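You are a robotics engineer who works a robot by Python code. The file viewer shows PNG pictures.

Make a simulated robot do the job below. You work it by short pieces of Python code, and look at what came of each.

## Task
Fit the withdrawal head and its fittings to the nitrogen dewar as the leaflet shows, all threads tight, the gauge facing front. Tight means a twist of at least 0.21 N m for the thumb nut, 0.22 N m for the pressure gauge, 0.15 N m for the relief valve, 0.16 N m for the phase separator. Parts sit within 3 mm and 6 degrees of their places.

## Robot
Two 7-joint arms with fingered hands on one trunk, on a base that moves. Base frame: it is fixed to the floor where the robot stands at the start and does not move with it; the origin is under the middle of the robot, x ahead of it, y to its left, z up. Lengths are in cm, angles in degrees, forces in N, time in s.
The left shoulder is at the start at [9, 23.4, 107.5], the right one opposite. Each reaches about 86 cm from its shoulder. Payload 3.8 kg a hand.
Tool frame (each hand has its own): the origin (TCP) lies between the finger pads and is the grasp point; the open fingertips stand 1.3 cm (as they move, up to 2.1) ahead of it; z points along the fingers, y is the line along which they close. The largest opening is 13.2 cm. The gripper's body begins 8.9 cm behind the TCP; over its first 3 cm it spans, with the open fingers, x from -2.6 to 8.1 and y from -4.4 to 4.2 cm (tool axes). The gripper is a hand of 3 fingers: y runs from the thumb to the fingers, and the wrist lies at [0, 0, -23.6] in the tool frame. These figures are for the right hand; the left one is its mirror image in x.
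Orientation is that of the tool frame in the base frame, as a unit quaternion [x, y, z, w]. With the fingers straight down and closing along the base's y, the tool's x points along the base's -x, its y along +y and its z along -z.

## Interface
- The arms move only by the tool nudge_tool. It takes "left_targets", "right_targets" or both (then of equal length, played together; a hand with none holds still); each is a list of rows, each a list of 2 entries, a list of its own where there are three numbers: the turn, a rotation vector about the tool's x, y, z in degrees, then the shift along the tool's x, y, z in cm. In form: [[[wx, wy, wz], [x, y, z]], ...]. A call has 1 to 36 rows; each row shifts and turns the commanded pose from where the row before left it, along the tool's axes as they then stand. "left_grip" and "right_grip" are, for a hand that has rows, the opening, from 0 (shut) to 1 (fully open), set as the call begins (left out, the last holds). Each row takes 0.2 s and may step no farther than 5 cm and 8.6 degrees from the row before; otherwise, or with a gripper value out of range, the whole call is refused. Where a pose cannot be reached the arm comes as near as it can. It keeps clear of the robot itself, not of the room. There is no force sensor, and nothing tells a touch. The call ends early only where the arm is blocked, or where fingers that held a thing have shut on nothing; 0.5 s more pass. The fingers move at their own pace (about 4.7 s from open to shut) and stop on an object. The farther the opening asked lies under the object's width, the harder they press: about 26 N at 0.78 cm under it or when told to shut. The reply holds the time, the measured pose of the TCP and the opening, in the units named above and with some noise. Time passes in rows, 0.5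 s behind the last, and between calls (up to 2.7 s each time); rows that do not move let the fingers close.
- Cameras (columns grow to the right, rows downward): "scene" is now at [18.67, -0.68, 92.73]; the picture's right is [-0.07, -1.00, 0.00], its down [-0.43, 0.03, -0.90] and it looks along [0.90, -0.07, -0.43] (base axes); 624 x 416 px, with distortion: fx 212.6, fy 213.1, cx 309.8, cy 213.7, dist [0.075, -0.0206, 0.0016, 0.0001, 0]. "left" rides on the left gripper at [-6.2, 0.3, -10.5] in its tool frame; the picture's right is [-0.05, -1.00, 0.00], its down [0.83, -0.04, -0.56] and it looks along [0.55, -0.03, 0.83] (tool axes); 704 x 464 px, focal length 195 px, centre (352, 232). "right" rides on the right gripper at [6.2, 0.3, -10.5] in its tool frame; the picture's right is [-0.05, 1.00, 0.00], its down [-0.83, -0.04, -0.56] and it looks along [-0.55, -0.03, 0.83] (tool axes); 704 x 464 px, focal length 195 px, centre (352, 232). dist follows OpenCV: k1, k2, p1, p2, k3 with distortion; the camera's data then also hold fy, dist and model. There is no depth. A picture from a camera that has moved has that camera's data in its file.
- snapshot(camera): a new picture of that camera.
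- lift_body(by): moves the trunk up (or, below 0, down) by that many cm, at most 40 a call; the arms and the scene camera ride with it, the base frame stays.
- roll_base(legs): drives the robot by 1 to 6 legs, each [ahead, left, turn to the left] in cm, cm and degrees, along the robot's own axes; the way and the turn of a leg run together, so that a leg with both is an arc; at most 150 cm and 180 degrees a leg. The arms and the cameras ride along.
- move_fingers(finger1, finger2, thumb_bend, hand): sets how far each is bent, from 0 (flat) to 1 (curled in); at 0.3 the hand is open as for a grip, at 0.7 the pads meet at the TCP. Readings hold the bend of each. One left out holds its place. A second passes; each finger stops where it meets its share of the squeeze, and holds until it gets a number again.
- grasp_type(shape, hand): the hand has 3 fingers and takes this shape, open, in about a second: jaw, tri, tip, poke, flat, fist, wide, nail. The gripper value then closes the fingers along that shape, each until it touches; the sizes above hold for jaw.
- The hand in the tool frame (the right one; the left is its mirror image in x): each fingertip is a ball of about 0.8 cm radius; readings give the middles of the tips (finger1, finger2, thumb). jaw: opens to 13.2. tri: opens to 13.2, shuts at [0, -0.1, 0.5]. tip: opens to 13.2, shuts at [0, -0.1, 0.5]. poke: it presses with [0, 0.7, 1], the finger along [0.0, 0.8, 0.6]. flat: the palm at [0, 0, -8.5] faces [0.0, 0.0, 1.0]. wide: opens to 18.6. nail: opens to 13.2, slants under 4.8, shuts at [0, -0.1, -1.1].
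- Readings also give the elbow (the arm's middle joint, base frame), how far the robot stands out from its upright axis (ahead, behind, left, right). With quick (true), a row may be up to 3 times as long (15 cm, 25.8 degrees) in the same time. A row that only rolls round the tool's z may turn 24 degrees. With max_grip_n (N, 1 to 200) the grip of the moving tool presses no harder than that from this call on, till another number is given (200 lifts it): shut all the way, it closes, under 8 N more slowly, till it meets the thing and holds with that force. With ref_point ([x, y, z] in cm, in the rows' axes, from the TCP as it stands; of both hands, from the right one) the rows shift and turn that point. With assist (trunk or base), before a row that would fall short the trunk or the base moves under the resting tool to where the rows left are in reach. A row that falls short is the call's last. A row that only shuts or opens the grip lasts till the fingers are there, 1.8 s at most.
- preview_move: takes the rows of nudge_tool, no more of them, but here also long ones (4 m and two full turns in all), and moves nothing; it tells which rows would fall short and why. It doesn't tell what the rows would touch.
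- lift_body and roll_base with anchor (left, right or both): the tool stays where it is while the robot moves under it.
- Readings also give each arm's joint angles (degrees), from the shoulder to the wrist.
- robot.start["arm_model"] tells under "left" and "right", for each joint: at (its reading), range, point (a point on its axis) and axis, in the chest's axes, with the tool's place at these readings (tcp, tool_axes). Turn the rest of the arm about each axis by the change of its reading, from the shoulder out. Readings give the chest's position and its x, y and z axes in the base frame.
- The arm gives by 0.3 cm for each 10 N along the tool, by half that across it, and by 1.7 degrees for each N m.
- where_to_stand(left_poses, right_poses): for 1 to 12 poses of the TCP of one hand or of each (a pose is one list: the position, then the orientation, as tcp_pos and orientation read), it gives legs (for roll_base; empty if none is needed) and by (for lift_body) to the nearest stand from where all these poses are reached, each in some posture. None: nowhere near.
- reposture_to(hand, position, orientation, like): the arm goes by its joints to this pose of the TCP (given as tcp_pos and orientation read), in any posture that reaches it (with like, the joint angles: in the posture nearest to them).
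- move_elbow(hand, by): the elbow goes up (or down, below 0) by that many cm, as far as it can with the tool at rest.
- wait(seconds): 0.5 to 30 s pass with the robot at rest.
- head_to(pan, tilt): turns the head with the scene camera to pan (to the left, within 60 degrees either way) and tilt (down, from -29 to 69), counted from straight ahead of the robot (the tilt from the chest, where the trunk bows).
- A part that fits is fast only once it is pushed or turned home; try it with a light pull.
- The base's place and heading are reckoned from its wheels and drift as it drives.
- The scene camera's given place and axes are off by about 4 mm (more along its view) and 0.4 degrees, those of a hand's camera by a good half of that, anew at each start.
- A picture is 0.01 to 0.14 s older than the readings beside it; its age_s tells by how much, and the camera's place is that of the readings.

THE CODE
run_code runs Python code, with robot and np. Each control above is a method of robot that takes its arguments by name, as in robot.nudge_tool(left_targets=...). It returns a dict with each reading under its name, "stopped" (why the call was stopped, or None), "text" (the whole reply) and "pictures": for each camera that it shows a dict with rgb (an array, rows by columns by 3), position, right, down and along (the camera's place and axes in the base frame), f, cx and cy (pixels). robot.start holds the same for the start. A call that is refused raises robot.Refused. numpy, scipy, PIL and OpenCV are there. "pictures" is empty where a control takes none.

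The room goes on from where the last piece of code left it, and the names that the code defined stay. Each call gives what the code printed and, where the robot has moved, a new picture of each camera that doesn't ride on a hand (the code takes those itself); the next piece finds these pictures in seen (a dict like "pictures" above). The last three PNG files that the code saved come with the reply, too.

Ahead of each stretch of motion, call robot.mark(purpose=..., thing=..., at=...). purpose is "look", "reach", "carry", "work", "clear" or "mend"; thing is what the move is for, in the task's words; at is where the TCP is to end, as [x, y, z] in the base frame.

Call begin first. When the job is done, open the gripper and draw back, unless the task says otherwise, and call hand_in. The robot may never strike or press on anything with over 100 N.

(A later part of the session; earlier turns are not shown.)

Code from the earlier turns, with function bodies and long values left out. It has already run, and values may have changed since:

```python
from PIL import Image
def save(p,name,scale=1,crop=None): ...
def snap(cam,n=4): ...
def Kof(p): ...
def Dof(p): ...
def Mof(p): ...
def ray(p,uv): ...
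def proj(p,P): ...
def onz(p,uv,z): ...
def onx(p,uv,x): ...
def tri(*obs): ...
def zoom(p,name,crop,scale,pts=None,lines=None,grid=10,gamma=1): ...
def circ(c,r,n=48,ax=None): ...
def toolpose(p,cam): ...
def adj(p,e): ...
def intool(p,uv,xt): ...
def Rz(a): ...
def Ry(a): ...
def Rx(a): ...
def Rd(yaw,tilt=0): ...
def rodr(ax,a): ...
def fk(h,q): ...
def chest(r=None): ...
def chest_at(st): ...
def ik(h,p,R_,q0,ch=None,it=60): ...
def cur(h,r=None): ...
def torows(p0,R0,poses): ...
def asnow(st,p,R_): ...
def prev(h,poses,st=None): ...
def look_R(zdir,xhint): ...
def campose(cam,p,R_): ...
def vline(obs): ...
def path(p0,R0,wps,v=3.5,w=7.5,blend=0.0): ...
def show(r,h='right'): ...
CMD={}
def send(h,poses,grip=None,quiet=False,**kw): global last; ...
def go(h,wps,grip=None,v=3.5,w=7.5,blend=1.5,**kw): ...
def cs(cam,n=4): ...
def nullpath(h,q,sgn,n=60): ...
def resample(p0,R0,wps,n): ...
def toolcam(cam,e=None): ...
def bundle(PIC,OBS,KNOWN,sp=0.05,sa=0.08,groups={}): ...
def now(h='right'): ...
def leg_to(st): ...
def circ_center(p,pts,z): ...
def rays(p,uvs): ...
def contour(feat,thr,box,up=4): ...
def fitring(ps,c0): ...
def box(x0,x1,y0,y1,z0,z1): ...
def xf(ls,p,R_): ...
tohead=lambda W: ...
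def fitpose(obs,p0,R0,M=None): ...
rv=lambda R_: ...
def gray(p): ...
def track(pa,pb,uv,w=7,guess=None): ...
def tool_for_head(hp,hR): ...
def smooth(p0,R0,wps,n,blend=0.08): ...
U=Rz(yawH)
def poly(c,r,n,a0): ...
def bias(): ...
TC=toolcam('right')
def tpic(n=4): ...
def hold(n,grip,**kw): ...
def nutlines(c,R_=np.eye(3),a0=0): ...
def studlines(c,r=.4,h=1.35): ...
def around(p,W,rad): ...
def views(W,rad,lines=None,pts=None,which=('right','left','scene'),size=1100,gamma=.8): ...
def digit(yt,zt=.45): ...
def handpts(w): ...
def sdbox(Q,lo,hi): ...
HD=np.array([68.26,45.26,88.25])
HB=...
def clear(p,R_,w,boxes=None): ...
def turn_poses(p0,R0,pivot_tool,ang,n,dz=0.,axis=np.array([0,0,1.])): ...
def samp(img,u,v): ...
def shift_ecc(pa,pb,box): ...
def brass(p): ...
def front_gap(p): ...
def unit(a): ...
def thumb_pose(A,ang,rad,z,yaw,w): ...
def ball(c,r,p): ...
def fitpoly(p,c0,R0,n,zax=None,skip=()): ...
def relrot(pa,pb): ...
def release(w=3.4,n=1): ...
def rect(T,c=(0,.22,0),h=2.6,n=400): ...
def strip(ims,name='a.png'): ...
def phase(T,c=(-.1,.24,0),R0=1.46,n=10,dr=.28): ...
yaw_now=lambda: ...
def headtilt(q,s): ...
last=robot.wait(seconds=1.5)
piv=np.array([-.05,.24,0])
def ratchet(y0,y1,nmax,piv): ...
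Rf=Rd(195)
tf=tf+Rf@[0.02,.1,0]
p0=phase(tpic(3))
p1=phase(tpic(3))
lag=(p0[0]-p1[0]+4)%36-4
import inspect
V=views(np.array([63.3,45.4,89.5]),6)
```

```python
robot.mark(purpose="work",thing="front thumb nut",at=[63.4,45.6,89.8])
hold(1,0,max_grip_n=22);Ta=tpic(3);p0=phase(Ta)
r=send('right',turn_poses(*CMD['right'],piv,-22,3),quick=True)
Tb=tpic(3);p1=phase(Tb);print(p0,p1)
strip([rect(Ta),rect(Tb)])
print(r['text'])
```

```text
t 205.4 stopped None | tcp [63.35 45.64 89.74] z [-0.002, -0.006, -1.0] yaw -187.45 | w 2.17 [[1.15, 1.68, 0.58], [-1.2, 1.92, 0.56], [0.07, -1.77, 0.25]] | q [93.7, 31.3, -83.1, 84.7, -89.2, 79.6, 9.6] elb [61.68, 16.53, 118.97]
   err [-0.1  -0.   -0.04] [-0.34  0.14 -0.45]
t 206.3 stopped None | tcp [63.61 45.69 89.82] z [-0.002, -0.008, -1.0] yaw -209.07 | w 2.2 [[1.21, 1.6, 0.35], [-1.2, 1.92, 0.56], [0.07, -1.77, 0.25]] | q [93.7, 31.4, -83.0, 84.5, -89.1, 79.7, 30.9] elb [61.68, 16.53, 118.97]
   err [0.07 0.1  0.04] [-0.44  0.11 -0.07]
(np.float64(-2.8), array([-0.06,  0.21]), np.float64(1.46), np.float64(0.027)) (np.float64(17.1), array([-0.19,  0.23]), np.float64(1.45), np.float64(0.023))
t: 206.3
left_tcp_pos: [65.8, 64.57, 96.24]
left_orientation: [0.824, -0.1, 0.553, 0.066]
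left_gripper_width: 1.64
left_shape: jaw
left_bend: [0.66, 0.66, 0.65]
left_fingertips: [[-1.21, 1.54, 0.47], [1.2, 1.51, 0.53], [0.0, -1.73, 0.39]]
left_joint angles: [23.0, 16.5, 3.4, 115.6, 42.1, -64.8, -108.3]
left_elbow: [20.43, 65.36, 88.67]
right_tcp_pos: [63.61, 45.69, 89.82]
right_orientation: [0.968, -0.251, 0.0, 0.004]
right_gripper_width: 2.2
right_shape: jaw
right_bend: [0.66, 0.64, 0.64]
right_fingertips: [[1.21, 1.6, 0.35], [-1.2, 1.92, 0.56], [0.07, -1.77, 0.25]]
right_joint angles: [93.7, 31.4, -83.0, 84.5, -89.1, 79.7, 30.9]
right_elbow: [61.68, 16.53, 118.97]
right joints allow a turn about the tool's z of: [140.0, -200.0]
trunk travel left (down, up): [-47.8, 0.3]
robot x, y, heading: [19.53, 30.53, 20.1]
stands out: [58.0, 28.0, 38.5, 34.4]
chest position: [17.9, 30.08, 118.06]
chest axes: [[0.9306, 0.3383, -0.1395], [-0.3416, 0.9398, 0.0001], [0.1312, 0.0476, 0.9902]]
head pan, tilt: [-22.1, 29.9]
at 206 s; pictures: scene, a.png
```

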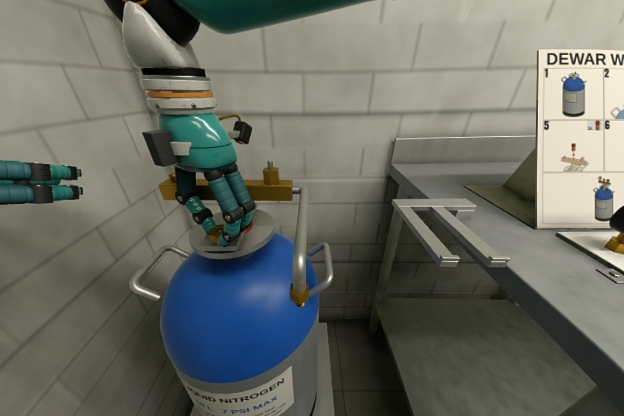

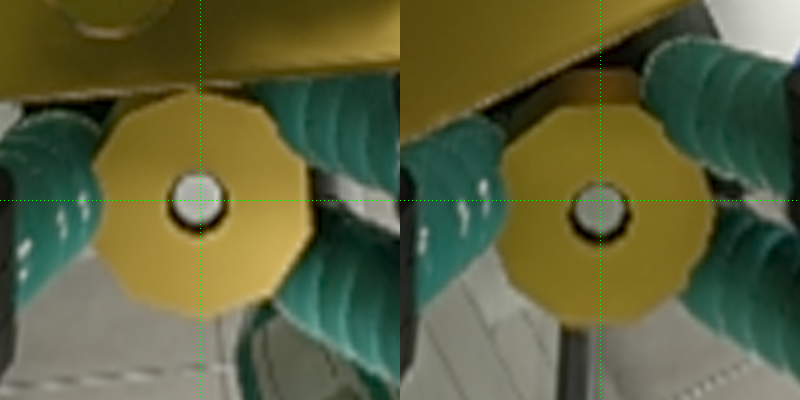

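```python
pa=cs('right',6);la=cs('left',4);sa=cs('scene',4)
hold(1,3.5/13.2)
pb=cs('right',6);lb=cs('left',4);sb=cs('scene',4)
print(relrot(pa,pb));print(phase(tpic(3)))
Image.fromarray(np.vstack([np.clip(pa['rgb'],0,255).astype('uint8'),np.clip(pb['rgb'],0,255).astype('uint8')])).save('a.png')
```

```text
t 207.5 stopped None | tcp [63.45 45.59 89.8 ] z [-0.002, -0.006, -1.0] yaw -209.32 | w 3.58 [[1.16, 2.66, 0.49], [-1.2, 2.55, 0.54], [-0.05, -2.59, 0.41]] | q [93.7, 31.4, -83.0, 84.6, -89.0, 79.7, 31.3] elb [61.68, 16.53, 118.97]
   err [-0.09 -0.    0.02] [-0.33  0.09 -0.32]
(array([-0.2 ,  0.06,  0.04]), [-0.072, 0.042, -0.503], 25, np.float64(0.2))
(np.float64(14.9), array([-0.06,  0.16]), np.float64(1.45), np.float64(0.02))
at 208 s; pictures: scene, a.png
```

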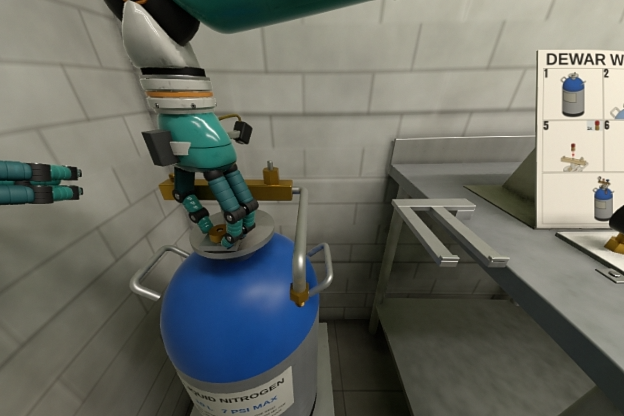

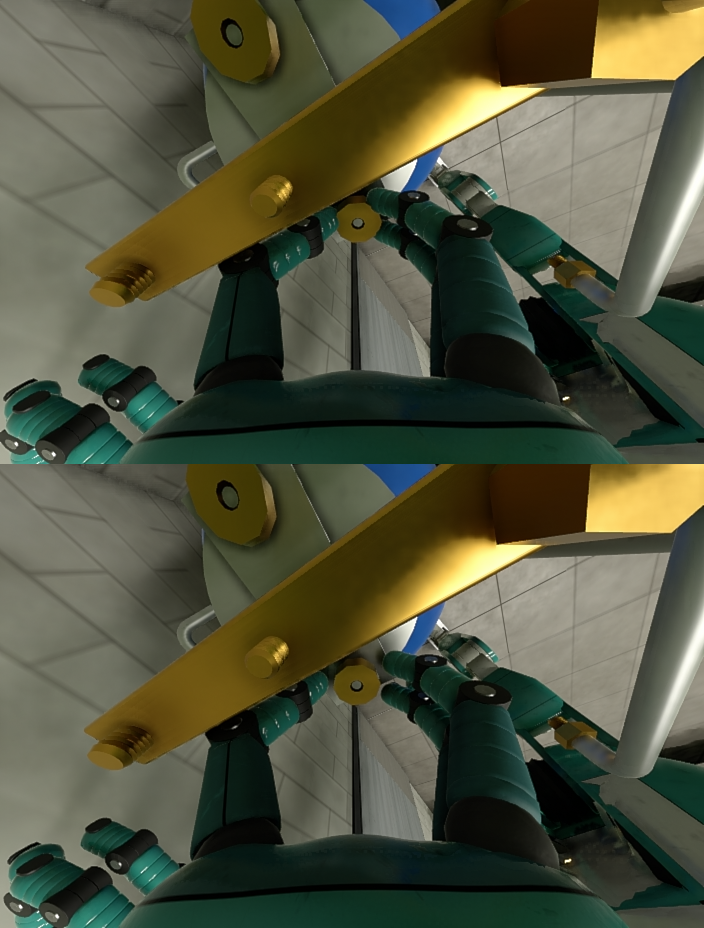

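```python
p0,R0=CMD['right']
tp=turn_poses(p0,R0,piv,27,4)
RV=np.array([61.9,-19.7,90.85])
Rg=Rd(115,0)
wps=[(tp[-1][0]+[0,0,.3],tp[-1][1]),(tp[-1][0]+[0,0,10.5],tp[-1][1]),(np.array([61,38,104.]),Rd(172,0)),(np.array([60,-8,103.]),Rd(122,0)),(RV+[0,0,6.],Rg)]
ps=path(p0,R0,wps,3.8,7.5,.8)
print(len(ps),[round(clear(p,R_,3.6),2) for p,R_ in ps[:14]])
print(prev('right',ps))
print(HB); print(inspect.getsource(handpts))
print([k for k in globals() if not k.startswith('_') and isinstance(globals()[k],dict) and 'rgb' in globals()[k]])
```

```text
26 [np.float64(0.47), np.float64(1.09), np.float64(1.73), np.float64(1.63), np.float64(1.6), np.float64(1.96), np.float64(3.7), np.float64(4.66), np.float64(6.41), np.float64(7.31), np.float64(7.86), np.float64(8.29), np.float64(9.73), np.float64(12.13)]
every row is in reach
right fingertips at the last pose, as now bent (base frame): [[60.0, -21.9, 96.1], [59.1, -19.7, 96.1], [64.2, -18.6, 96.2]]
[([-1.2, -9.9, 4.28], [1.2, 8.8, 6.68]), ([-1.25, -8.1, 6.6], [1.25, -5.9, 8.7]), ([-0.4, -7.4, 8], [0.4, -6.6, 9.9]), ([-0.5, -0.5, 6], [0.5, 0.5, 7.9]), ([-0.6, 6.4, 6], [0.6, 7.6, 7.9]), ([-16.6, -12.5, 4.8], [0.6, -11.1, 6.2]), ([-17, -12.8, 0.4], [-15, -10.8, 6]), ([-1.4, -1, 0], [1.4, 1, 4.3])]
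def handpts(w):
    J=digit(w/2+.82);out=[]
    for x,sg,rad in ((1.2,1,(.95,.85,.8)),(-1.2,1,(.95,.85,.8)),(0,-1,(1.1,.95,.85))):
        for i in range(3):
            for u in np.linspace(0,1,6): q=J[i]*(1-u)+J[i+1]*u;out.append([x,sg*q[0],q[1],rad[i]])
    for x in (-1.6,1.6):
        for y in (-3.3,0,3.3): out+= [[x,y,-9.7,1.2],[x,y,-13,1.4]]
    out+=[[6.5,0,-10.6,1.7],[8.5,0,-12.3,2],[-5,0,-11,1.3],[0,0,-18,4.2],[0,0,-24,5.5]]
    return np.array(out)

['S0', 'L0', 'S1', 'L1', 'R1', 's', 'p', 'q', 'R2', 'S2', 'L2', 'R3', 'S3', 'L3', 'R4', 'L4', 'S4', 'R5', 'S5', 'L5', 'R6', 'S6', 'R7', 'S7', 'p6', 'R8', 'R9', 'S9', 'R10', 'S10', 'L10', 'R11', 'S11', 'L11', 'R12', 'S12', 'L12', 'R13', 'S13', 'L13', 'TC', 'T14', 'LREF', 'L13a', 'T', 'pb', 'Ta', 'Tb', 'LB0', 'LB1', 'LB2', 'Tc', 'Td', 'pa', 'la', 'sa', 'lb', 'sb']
at 208 s; pictures: scene
```

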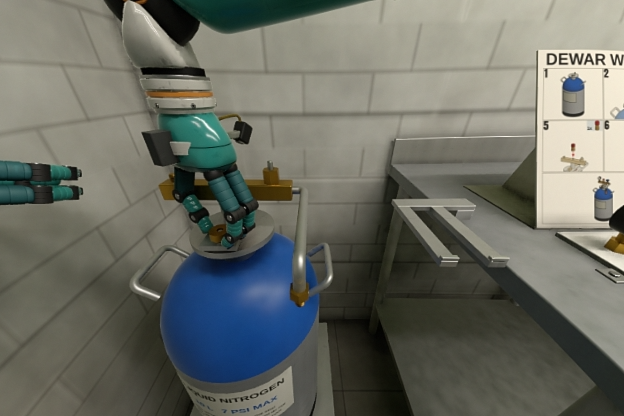

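```python
RN1,RN2=V['right'],pb
robot.mark(purpose="reach",thing="relief valve",at=[61.9,-19.7,90.3])
send('right',ps)
R20=cs('right',5);S20=cs('scene',5);L20=cs('left',5)
Image.fromarray(np.clip(R20['rgb'],0,255).astype('uint8')).resize((1408,928),Image.BICUBIC).save('a.png')
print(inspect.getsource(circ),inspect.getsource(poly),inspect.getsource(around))
b=around(R20,RV-[0,0,2],5);zoom(R20,'b.png',b,8,lines=[circ(RV,1.25),circ(RV-[0,0,1.85],1.25),circ(RV-[0,0,5.2],1.0)],gamma=.8)
```

```text
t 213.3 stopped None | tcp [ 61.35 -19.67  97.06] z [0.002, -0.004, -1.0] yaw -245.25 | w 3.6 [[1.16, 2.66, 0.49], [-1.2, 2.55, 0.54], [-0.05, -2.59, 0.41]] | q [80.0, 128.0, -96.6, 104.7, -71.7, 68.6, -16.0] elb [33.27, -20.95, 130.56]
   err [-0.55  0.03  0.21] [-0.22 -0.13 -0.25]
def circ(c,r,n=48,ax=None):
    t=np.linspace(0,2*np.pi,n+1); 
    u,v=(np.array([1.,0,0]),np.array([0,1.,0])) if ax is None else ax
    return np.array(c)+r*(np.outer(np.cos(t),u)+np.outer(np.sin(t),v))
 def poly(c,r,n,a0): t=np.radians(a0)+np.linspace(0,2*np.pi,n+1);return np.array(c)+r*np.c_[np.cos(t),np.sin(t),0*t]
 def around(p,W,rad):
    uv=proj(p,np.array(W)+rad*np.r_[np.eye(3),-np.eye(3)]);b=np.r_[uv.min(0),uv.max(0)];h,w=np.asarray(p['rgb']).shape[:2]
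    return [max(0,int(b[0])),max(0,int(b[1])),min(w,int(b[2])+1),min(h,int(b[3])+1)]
at 213 s; pictures: scene, a.png, b.png
```

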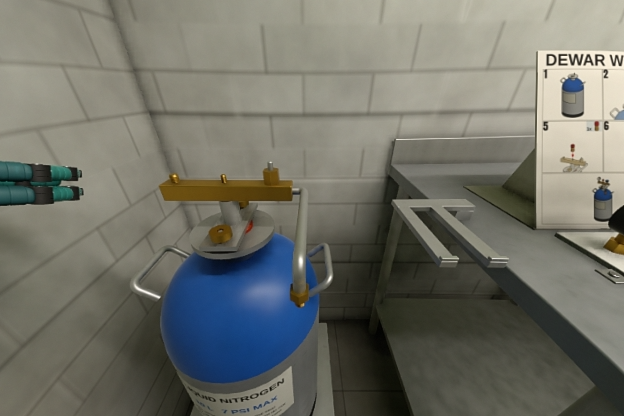

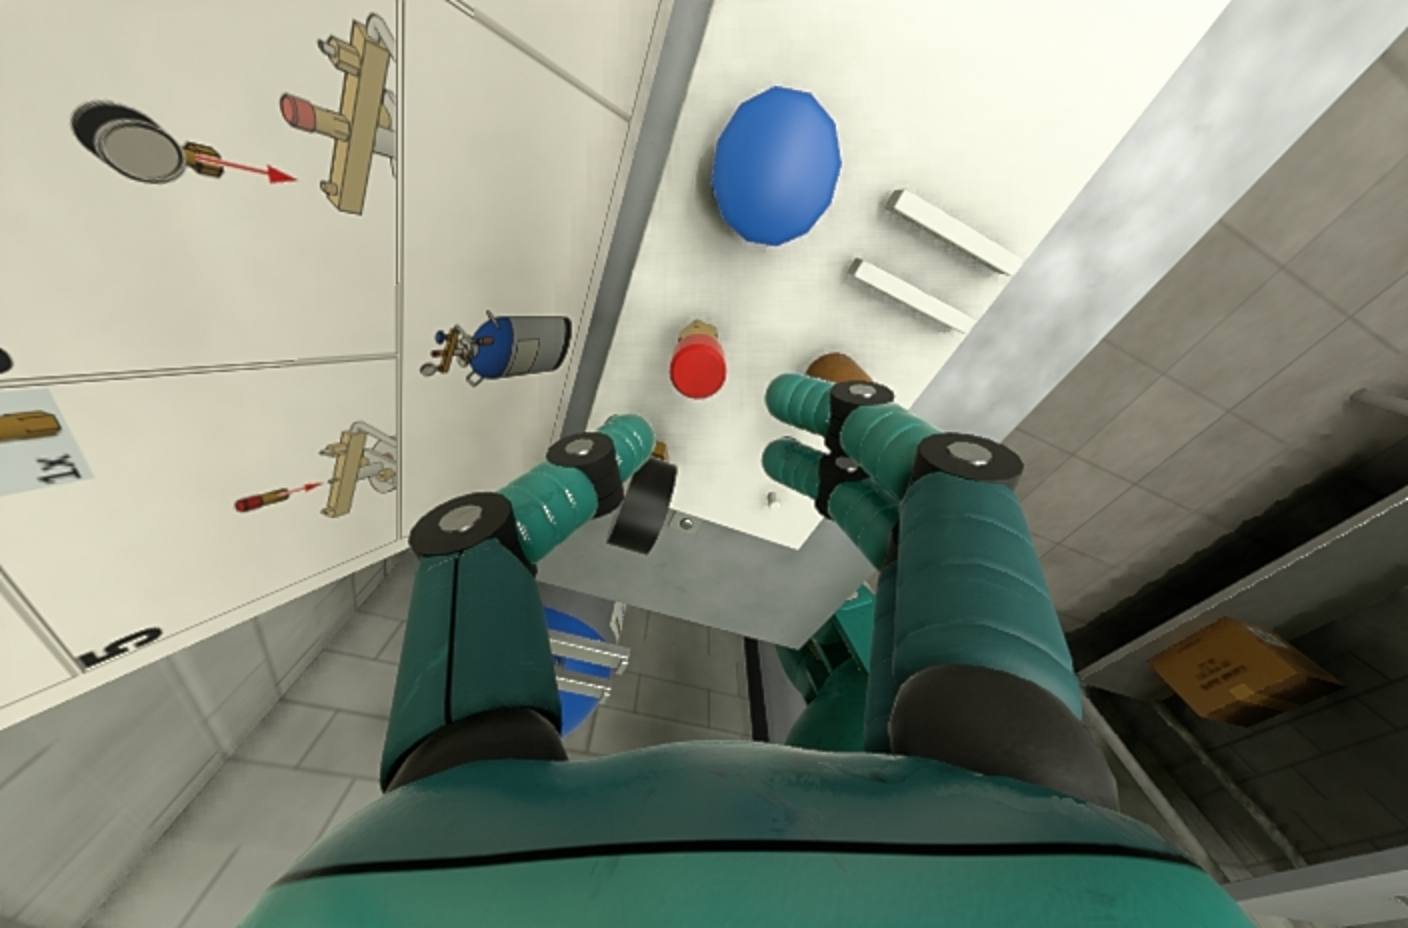

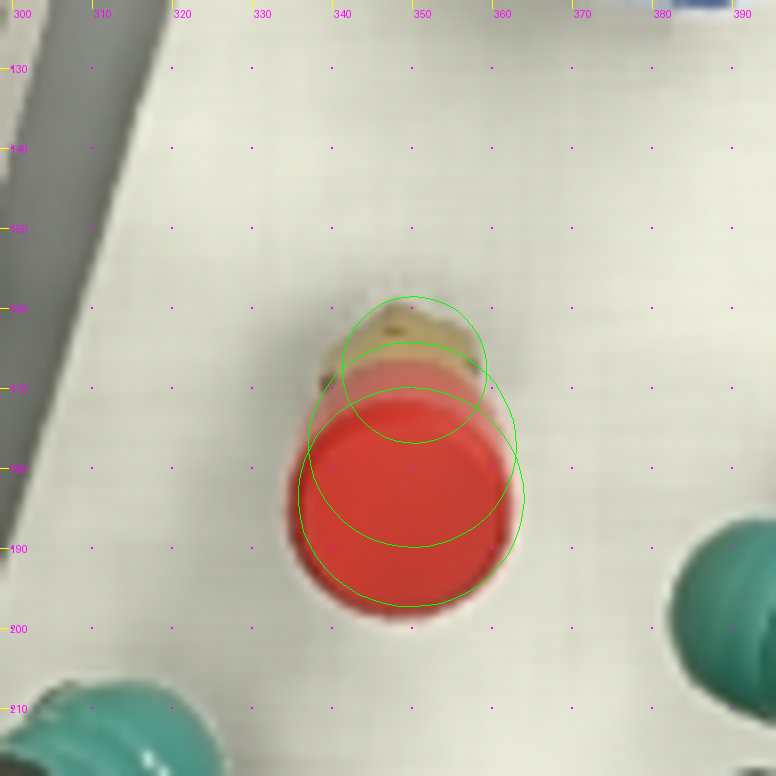

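```python
c=onz(R20,(348.3,184.8),90.85);pn,Rn=toolpose(snap('right',6),'right');print(c,pn)
def redmask(p):
    a=np.asarray(p['rgb'],float);return (a[...,0]>1.6*a[...,1])&(a[...,0]>1.6*a[...,2])&(a[...,0]>50)
b=around(R20,RV-[0,0,2],3);zoom(R20,'a.png',b,14,lines=[circ(c,1.25),circ(c-[0,0,1.85],1.25),circ(c-[0,0,5.2],1.1)],gamma=.8)
MS=HD+U@np.array([0,0,7.87]);GS=HD+U@np.array([0,7,7.87]);VS=HD+U@np.array([0,-7,9.87])
def stl(t,r,h): return [circ(t,r),circ(t-[0,0,h],r)]
ls=stl(MS,.4,1.2)+stl(GS,.5,1.2)+stl(VS,.35,1.2)
for p,fn in ((S20,'b.png'),(L20,'c.png')):
    b=around(p,MS,10);zoom(p,fn,b,1300/max(b[2]-b[0],b[3]-b[1]),lines=ls,gamma=.8)
```

```text
[ 62.01 -19.6   90.85] [ 61.55 -19.65  97.01]
at 213 s; pictures: a.png, b.png, c.png
```

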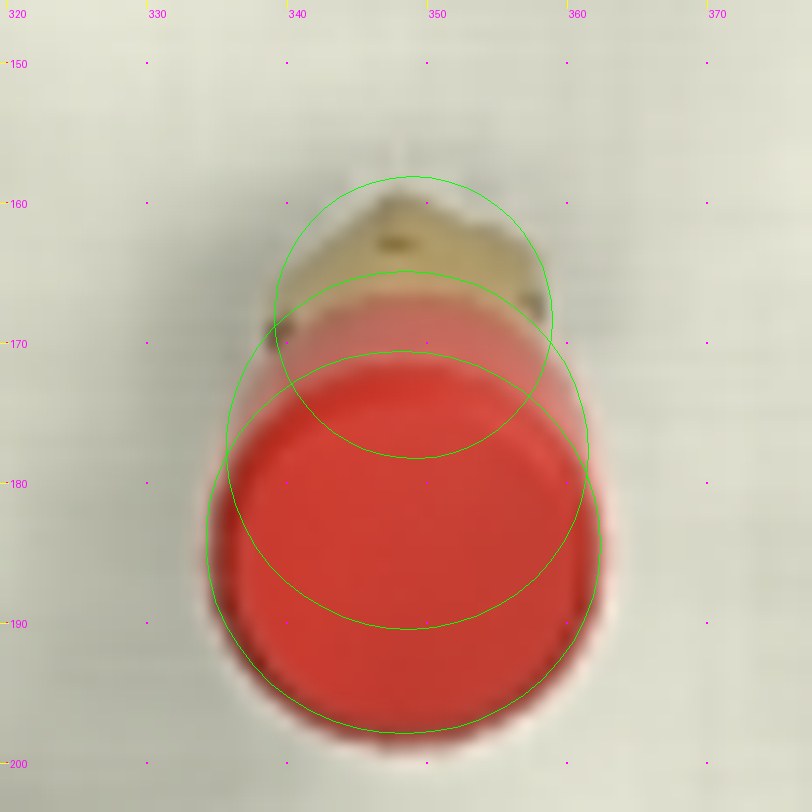

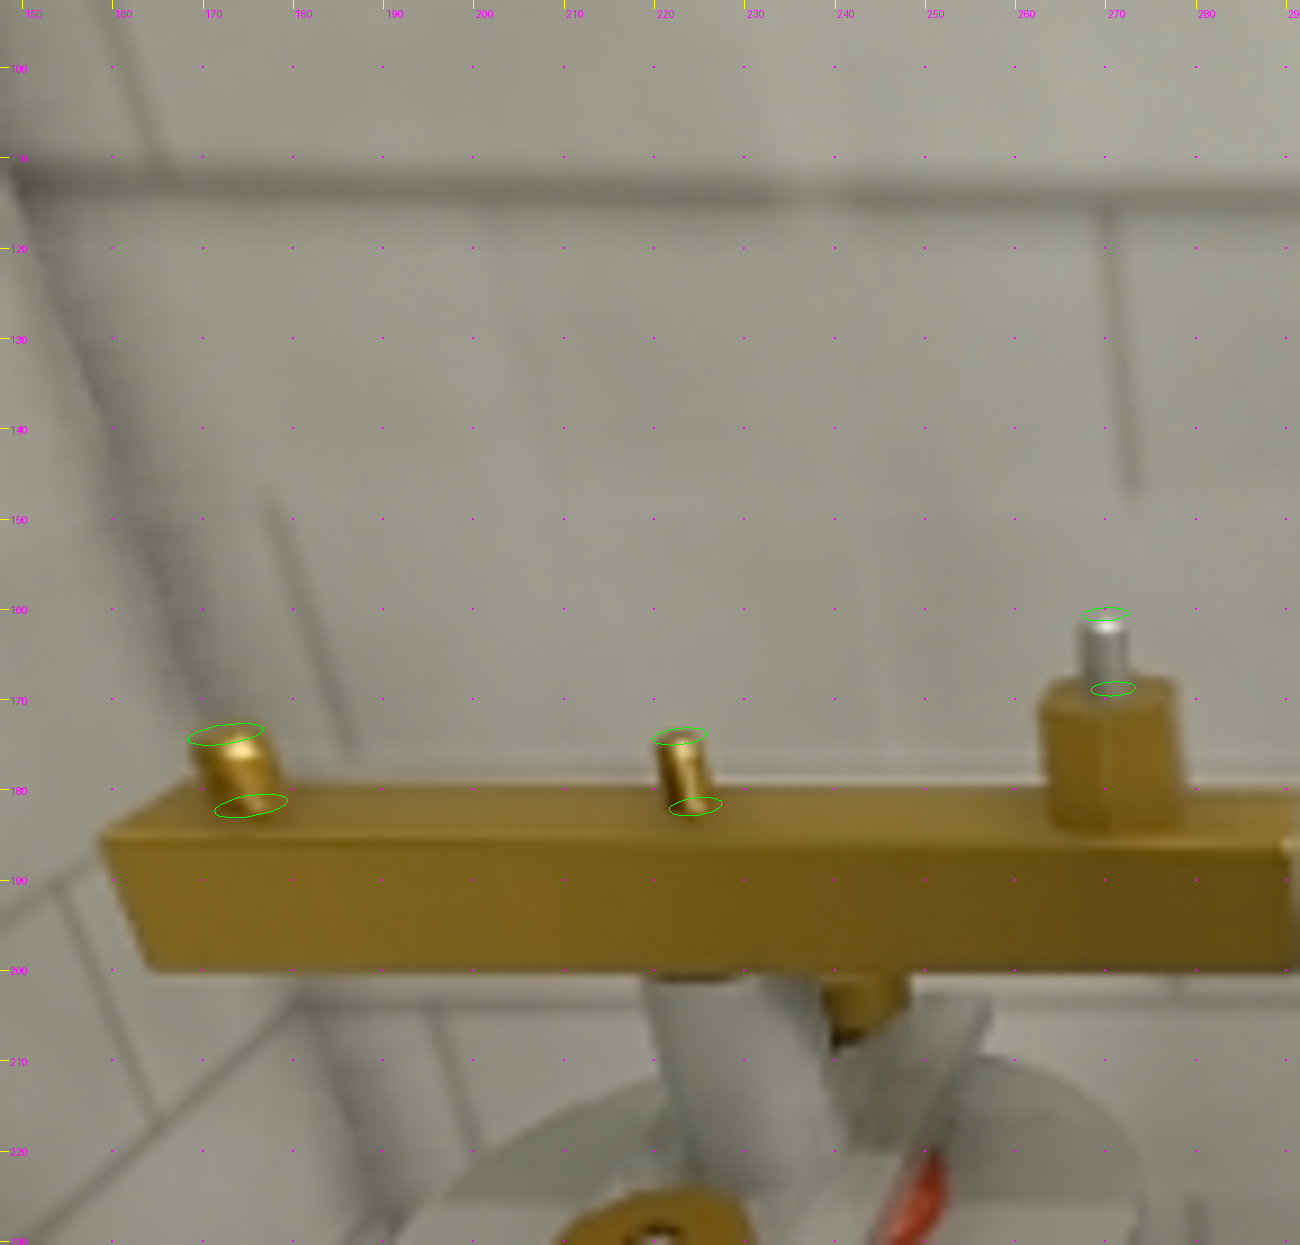

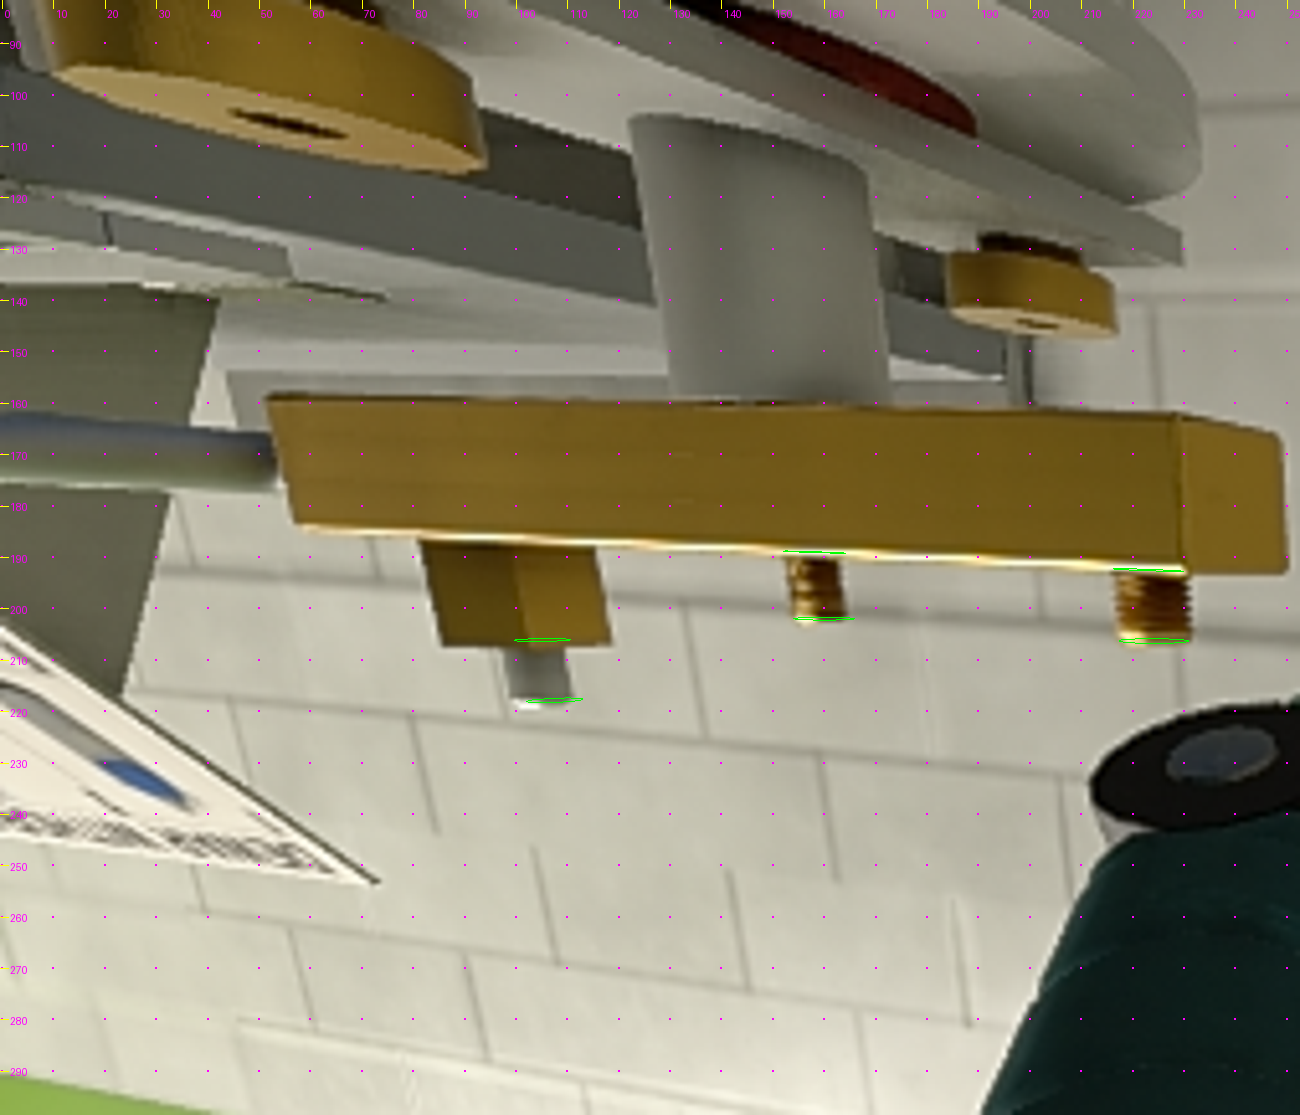

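```python
ct=onz(TC,(348.3,185.2),pn[2]-90.85);print(ct)
p0,R0=CMD['right'];d=Rn@(ct-np.array([0,.27,0]))+[0,0,-.6];print(d)
go('right',[(p0+d*[1,1,.55],R0),(p0+d,R0)],v=2.2,blend=.6)
T=tpic(4);zoom(T,'a.png',(270,140,440,300),6,lines=[circ([0,.27,-.6],1.25),circ([0,.27,1.25],1.25),circ([0,.27,4.6],1.1)],gamma=.8)
```

```text
[ 0.09 -0.44  6.16]
[ 0.7   0.2  -6.76]
t 214.5 stopped None | tcp [ 62.27 -19.59  90.26] z [-0.0, -0.004, -1.0] yaw -245.09 | w 3.6 [[1.16, 2.66, 0.49], [-1.2, 2.55, 0.54], [-0.05, -2.59, 0.41]] | q [75.3, 121.3, -103.3, 102.7, -72.2, 56.3, -15.3] elb [36.95, -20.83, 129.81]
   err [-0.33 -0.09  0.17] [-0.25  0.03 -0.09]
at 215 s; pictures: scene, a.png
```

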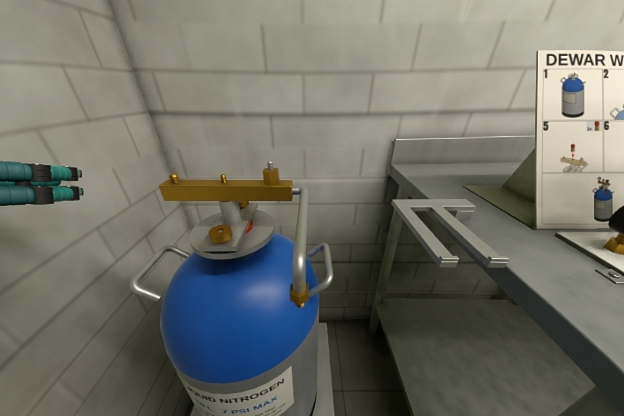

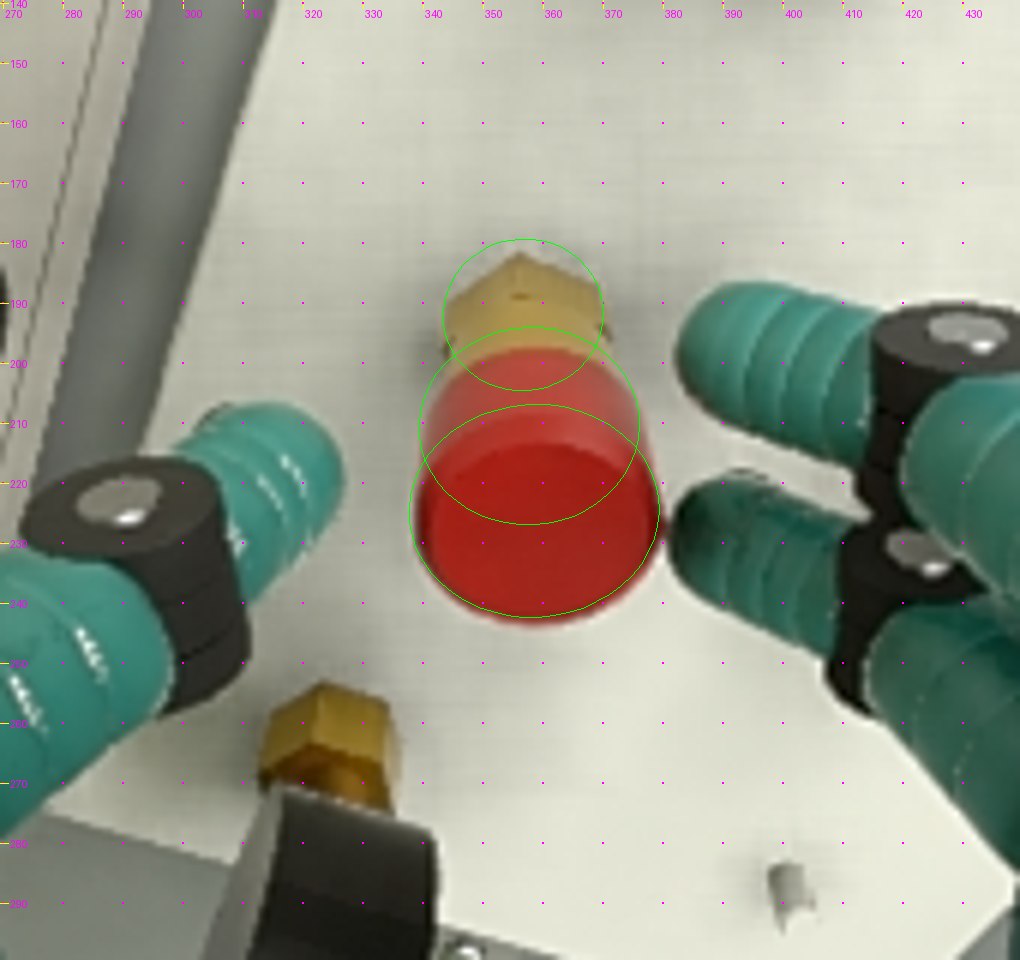

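```python
R21=cs('right',5);T21=T
p0,R0=CMD['right'];p1=p0+R0@np.array([-.13,.02,0])
send('right',[(p1,R0)],grip=0,max_grip_n=13)
hold(1,0) if last['right_gripper_width']>2.2 else None
T=tpic(4);zoom(T,'a.png',(270,140,440,300),5,lines=[circ([0,.27,-.6],1.25),circ([0,.27,1.25],1.25),circ([0,.27,4.6],1.1)],gamma=.8)
if 1.0<last['right_gripper_width']<2.2:
    robot.mark(purpose="carry",thing="relief valve",at=[68.2,45.3,100.2])
    go('right',[(p1+[0,0,2.2],R0),(p1+[0,0,5],R0)],v=1.3,blend=0)
T22=tpic(4);zoom(T22,'b.png',(270,140,440,300),5,lines=[circ([0,.27,-.6],1.25),circ([0,.27,1.25],1.25),circ([0,.27,4.6],1.1)],gamma=.8);R22=cs('right',5)
```

```text
t 215.2 stopped None | tcp [ 62.18 -19.55  90.29] z [0.002, -0.004, -1.0] yaw -245.09 | w 2.56 [[1.21, 2.07, 0.43], [-1.17, 1.94, 0.59], [-0.05, -2.19, 0.37]] | q [75.2, 121.5, -103.3, 103.2, -72.4, 56.1, -15.0] elb [36.6, -21.01, 129.73]
   err [-0.34 -0.16  0.2 ] [-0.22 -0.13 -0.09]
t 215.9 stopped None | tcp [ 62.18 -19.56  90.28] z [0.002, -0.004, -1.0] yaw -245.09 | w 1.95 [[1.23, 1.74, 0.45], [-1.2, 1.65, 0.52], [0.05, -1.76, 0.39]] | q [75.2, 121.5, -103.3, 103.1, -72.4, 56.1, -15.0] elb [36.6, -21.01, 129.73]
   err [-0.34 -0.17  0.19] [-0.22 -0.13 -0.09]
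t 217.8 stopped None | tcp [ 62.07 -19.36  95.24] z [0.002, -0.004, -1.0] yaw -245.09 | w 1.88 [[1.23, 1.56, 0.51], [-1.14, 1.65, 0.54], [-0.09, -1.76, 0.3]] | q [80.0, 125.9, -98.8, 104.2, -72.3, 65.8, -15.2] elb [34.4, -20.93, 130.5]
   err [-0.45  0.03  0.15] [-0.22 -0.13 -0.09]
at 218 s; pictures: scene, a.png, b.png
```

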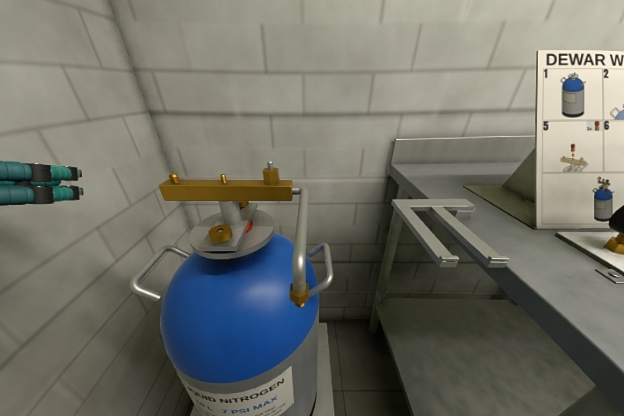

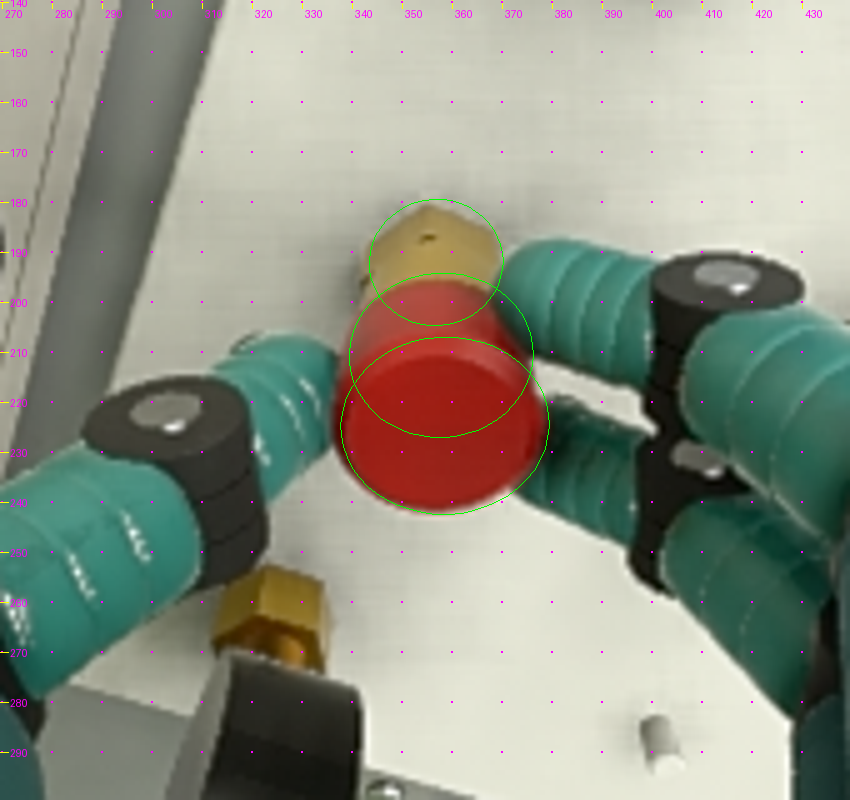

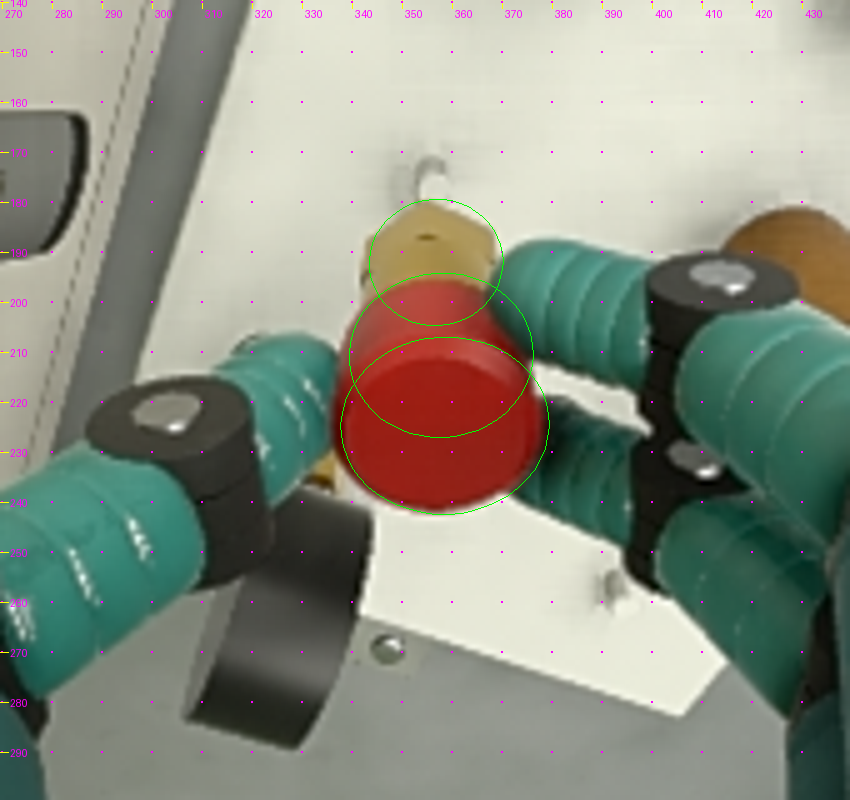

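```python
pv=np.array([0,.17,0]);p0,R0=CMD['right']
OFFD=np.array([.1,0,0])
def over(S,yaw,h,pv): R_=Rd(yaw,0);return (S+[0,0,h]-R_@pv+OFFD,R_)
wps=[(np.array([60.5,-16,101.5]),Rd(120,0)),(np.array([58.5,-3,104.5]),Rd(140,0)),(np.array([60,18,105.]),Rd(225,0)),(np.array([64,39,104.5]),Rd(312,0)),over(MS,335,4.62+2.2,pv),over(MS,335,4.62+.6,pv)]
ps=path(p0,R0,wps,3.6,13,1.);print(len(ps))
print(prev('right',ps));print(np.array([p for p,_ in ps]).round(1)[-8:])
```

```text
23
every row is in reach
right fingertips at the last pose, as now bent (base frame): [[68.1, 47.0, 101.0], [70.3, 46.0, 101.0], [67.8, 43.4, 101.2]]
[[ 61.7  27.  104.8]
 [ 62.3  30.1 104.7]
 [ 62.9  33.2 104.6]
 [ 63.5  36.2 104.6]
 [ 64.5  39.2 104.3]
 [ 66.2  42.1 103.7]
 [ 68.   44.6 102.6]
 [ 68.3  45.1 101.3]]
at 218 s; pictures: scene
```

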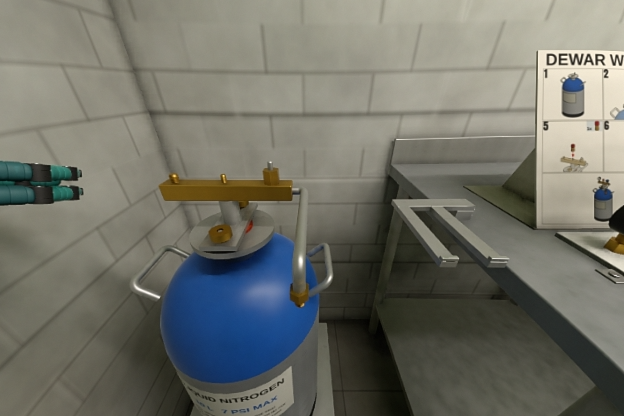

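```python
r=send('right',ps,quick=True);print(r["right joints allow a turn about the tool's z of"])
def rvl(p,R_,pv): return [p+circ(pv+[0,0,z],r_)@R_.T for z,r_ in ((-.6,1.25),(1.25,1.25),(4.62,1.0))]
pn,Rn=toolpose(snap('right',6),'right');print(pn,pn+Rn@(pv+[0,0,4.62]))
V=views(MS+[0,0,2.],5,lines=stl(MS,.4,1.2)+rvl(pn,Rn,pv))
```

```text
t 222.9 stopped None | tcp [ 68.04  45.22 101.36] z [0.0, 0.002, -1.0] yaw -25.41 | w 1.87 [[1.23, 1.56, 0.51], [-1.14, 1.65, 0.54], [-0.09, -1.76, 0.3]] | q [99.3, 33.8, -72.5, 75.8, -84.7, 92.8, -161.8] elb [61.45, 15.74, 123.14]
   err [-0.25  0.11  0.02] [ 0.11 -0.02 -0.41]
[340.0, -10.0]
[ 68.12  45.29 101.35] [68.2  45.45 96.73]
at 223 s; pictures: scene, a.png, b.png, c.png
```

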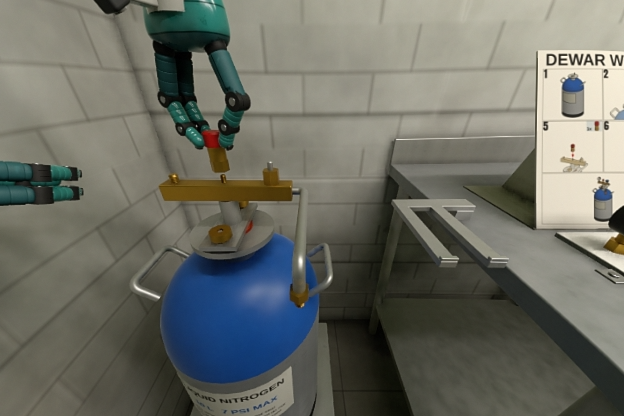

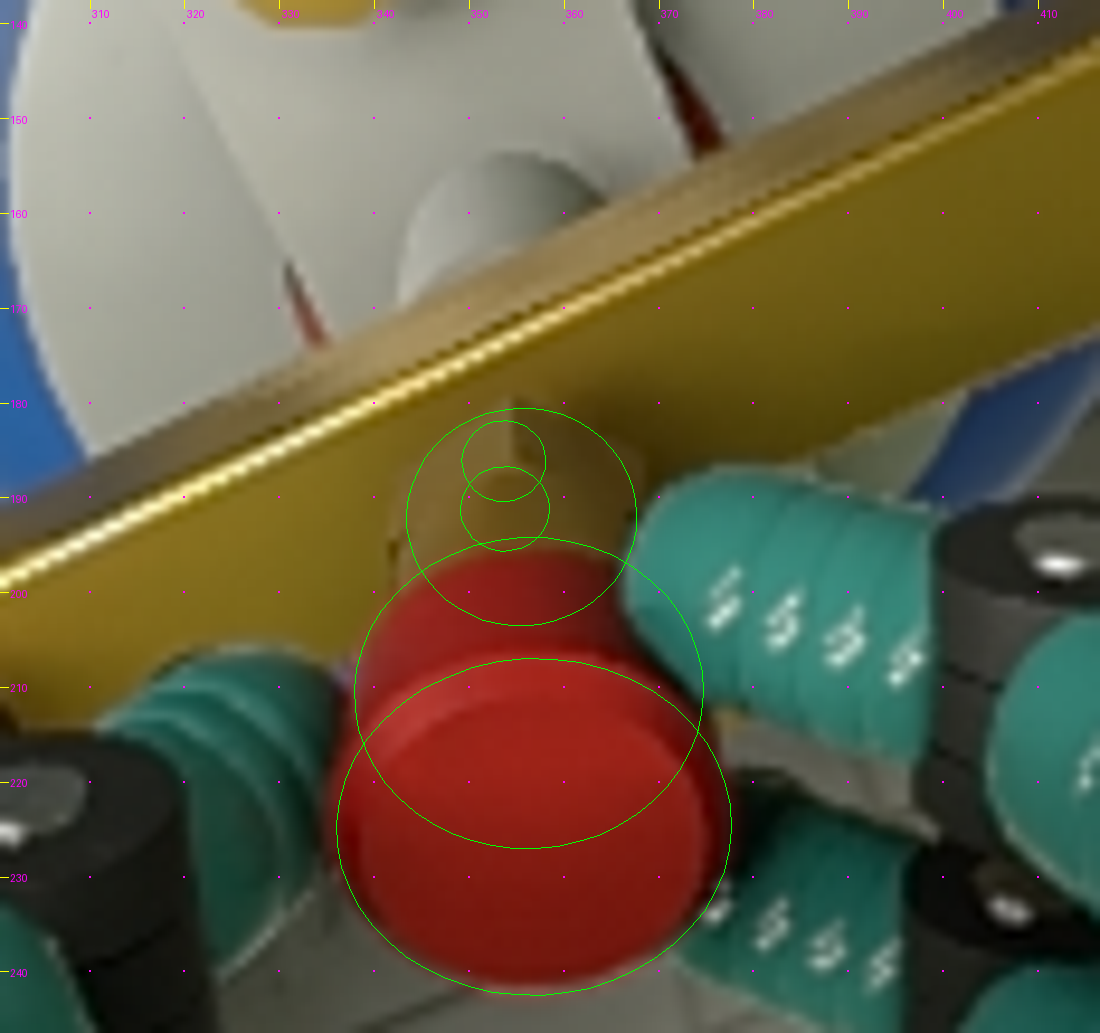

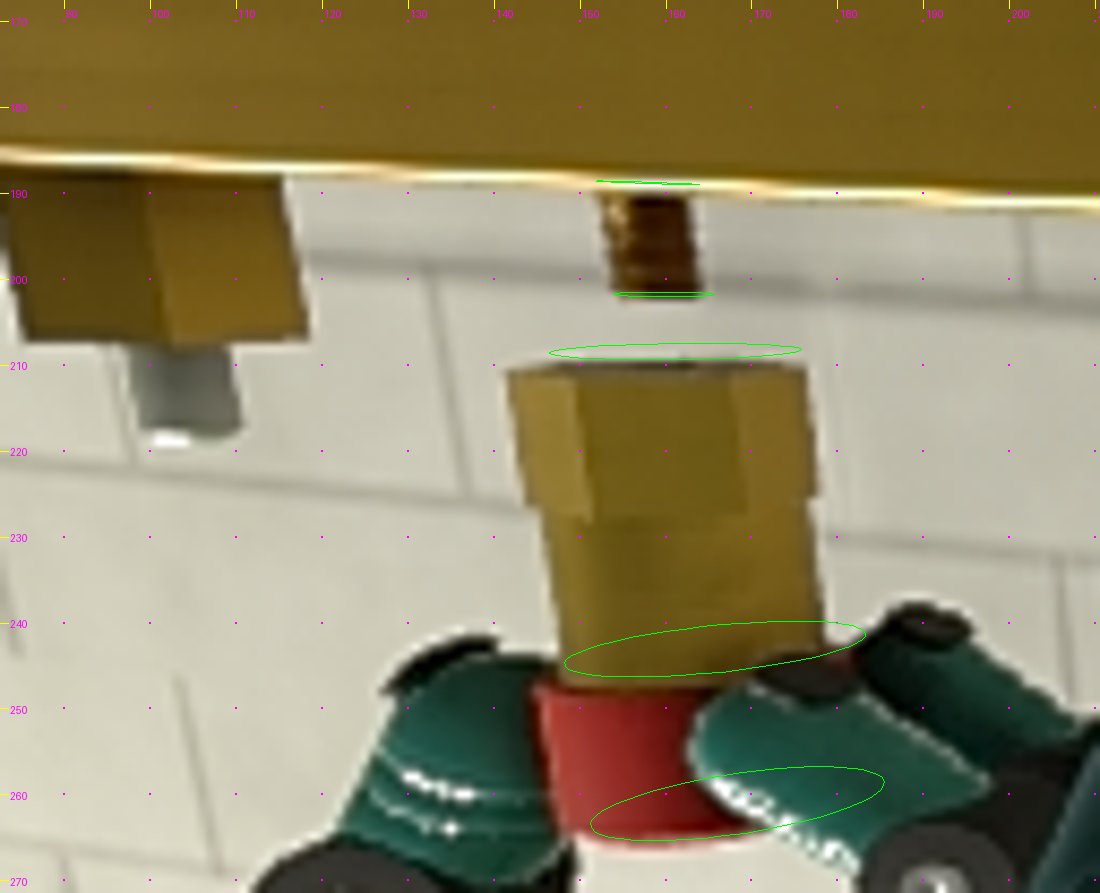

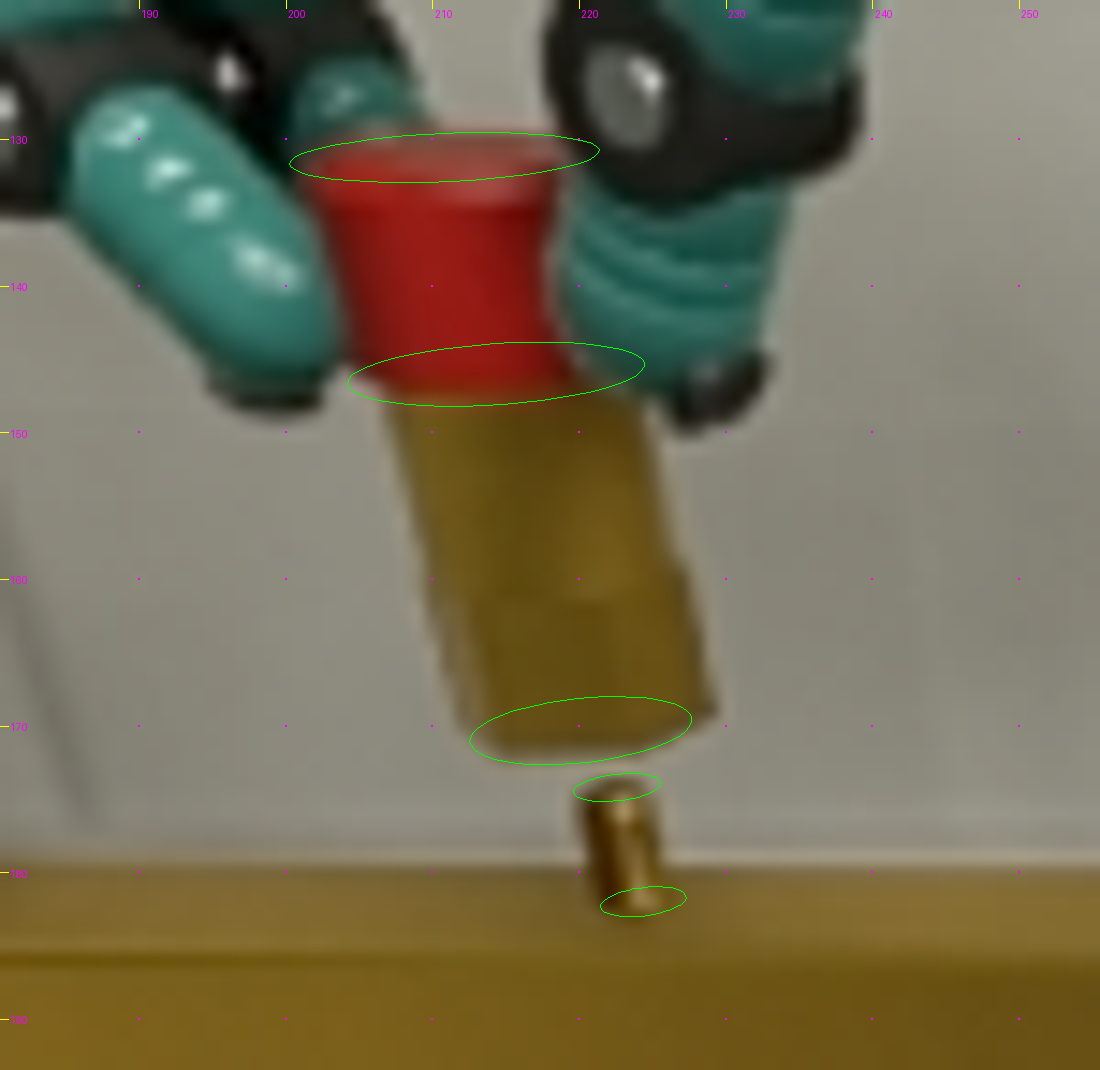

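```python
s_,e=tri((V['left'],(159.2,202.0)),(V['scene'],(222.6,174.2)));b_,e2=tri((V['left'],(159.6,210.3)),(V['scene'],(220.8,169.8)));t_,e3=tri((V['left'],(163.9,245)),(V['scene'],(215.3,146.5)))
print(s_,e,b_,e2,t_,e3,b_-s_,t_-b_)
```

```text
[68.21 45.24 96.14] [-0.07 -0.05  0.01 -0.03] [68.09 45.31 96.87] [-0.29 -0.41 -0.1  -0.28] [ 68.    45.31 100.18] [-0.6  -1.06 -0.42 -0.83] [-0.13  0.07  0.73] [-0.09  0.    3.3 ]
at 223 s; pictures: none, as the robot has not moved
```

```python
p0,R0=CMD['right'];d=np.array([.13,-.07,0])
send('right',[(p0+d+[0,0,-.35],R0),(p0+d+[0,0,-.7],R0),(p0+d+[0,0,-1.0],R0),(p0+d+[0,0,-1.3],R0)])
V=views(MS+[0,0,2.],5)
```

```text
t 224.0 stopped None | tcp [68.2  45.1  99.96] z [-0.002, 0.002, -1.0] yaw -25.41 | w 1.88 [[1.21, 1.68, 0.46], [-1.14, 1.65, 0.54], [-0.02, -1.73, 0.33]] | q [98.2, 33.7, -73.0, 76.1, -85.5, 91.6, -161.9] elb [61.49, 15.91, 122.53]
   err [-0.22  0.06 -0.08] [ 0.14  0.09 -0.41]
at 224 s; pictures: scene, a.png, b.png, c.png
```

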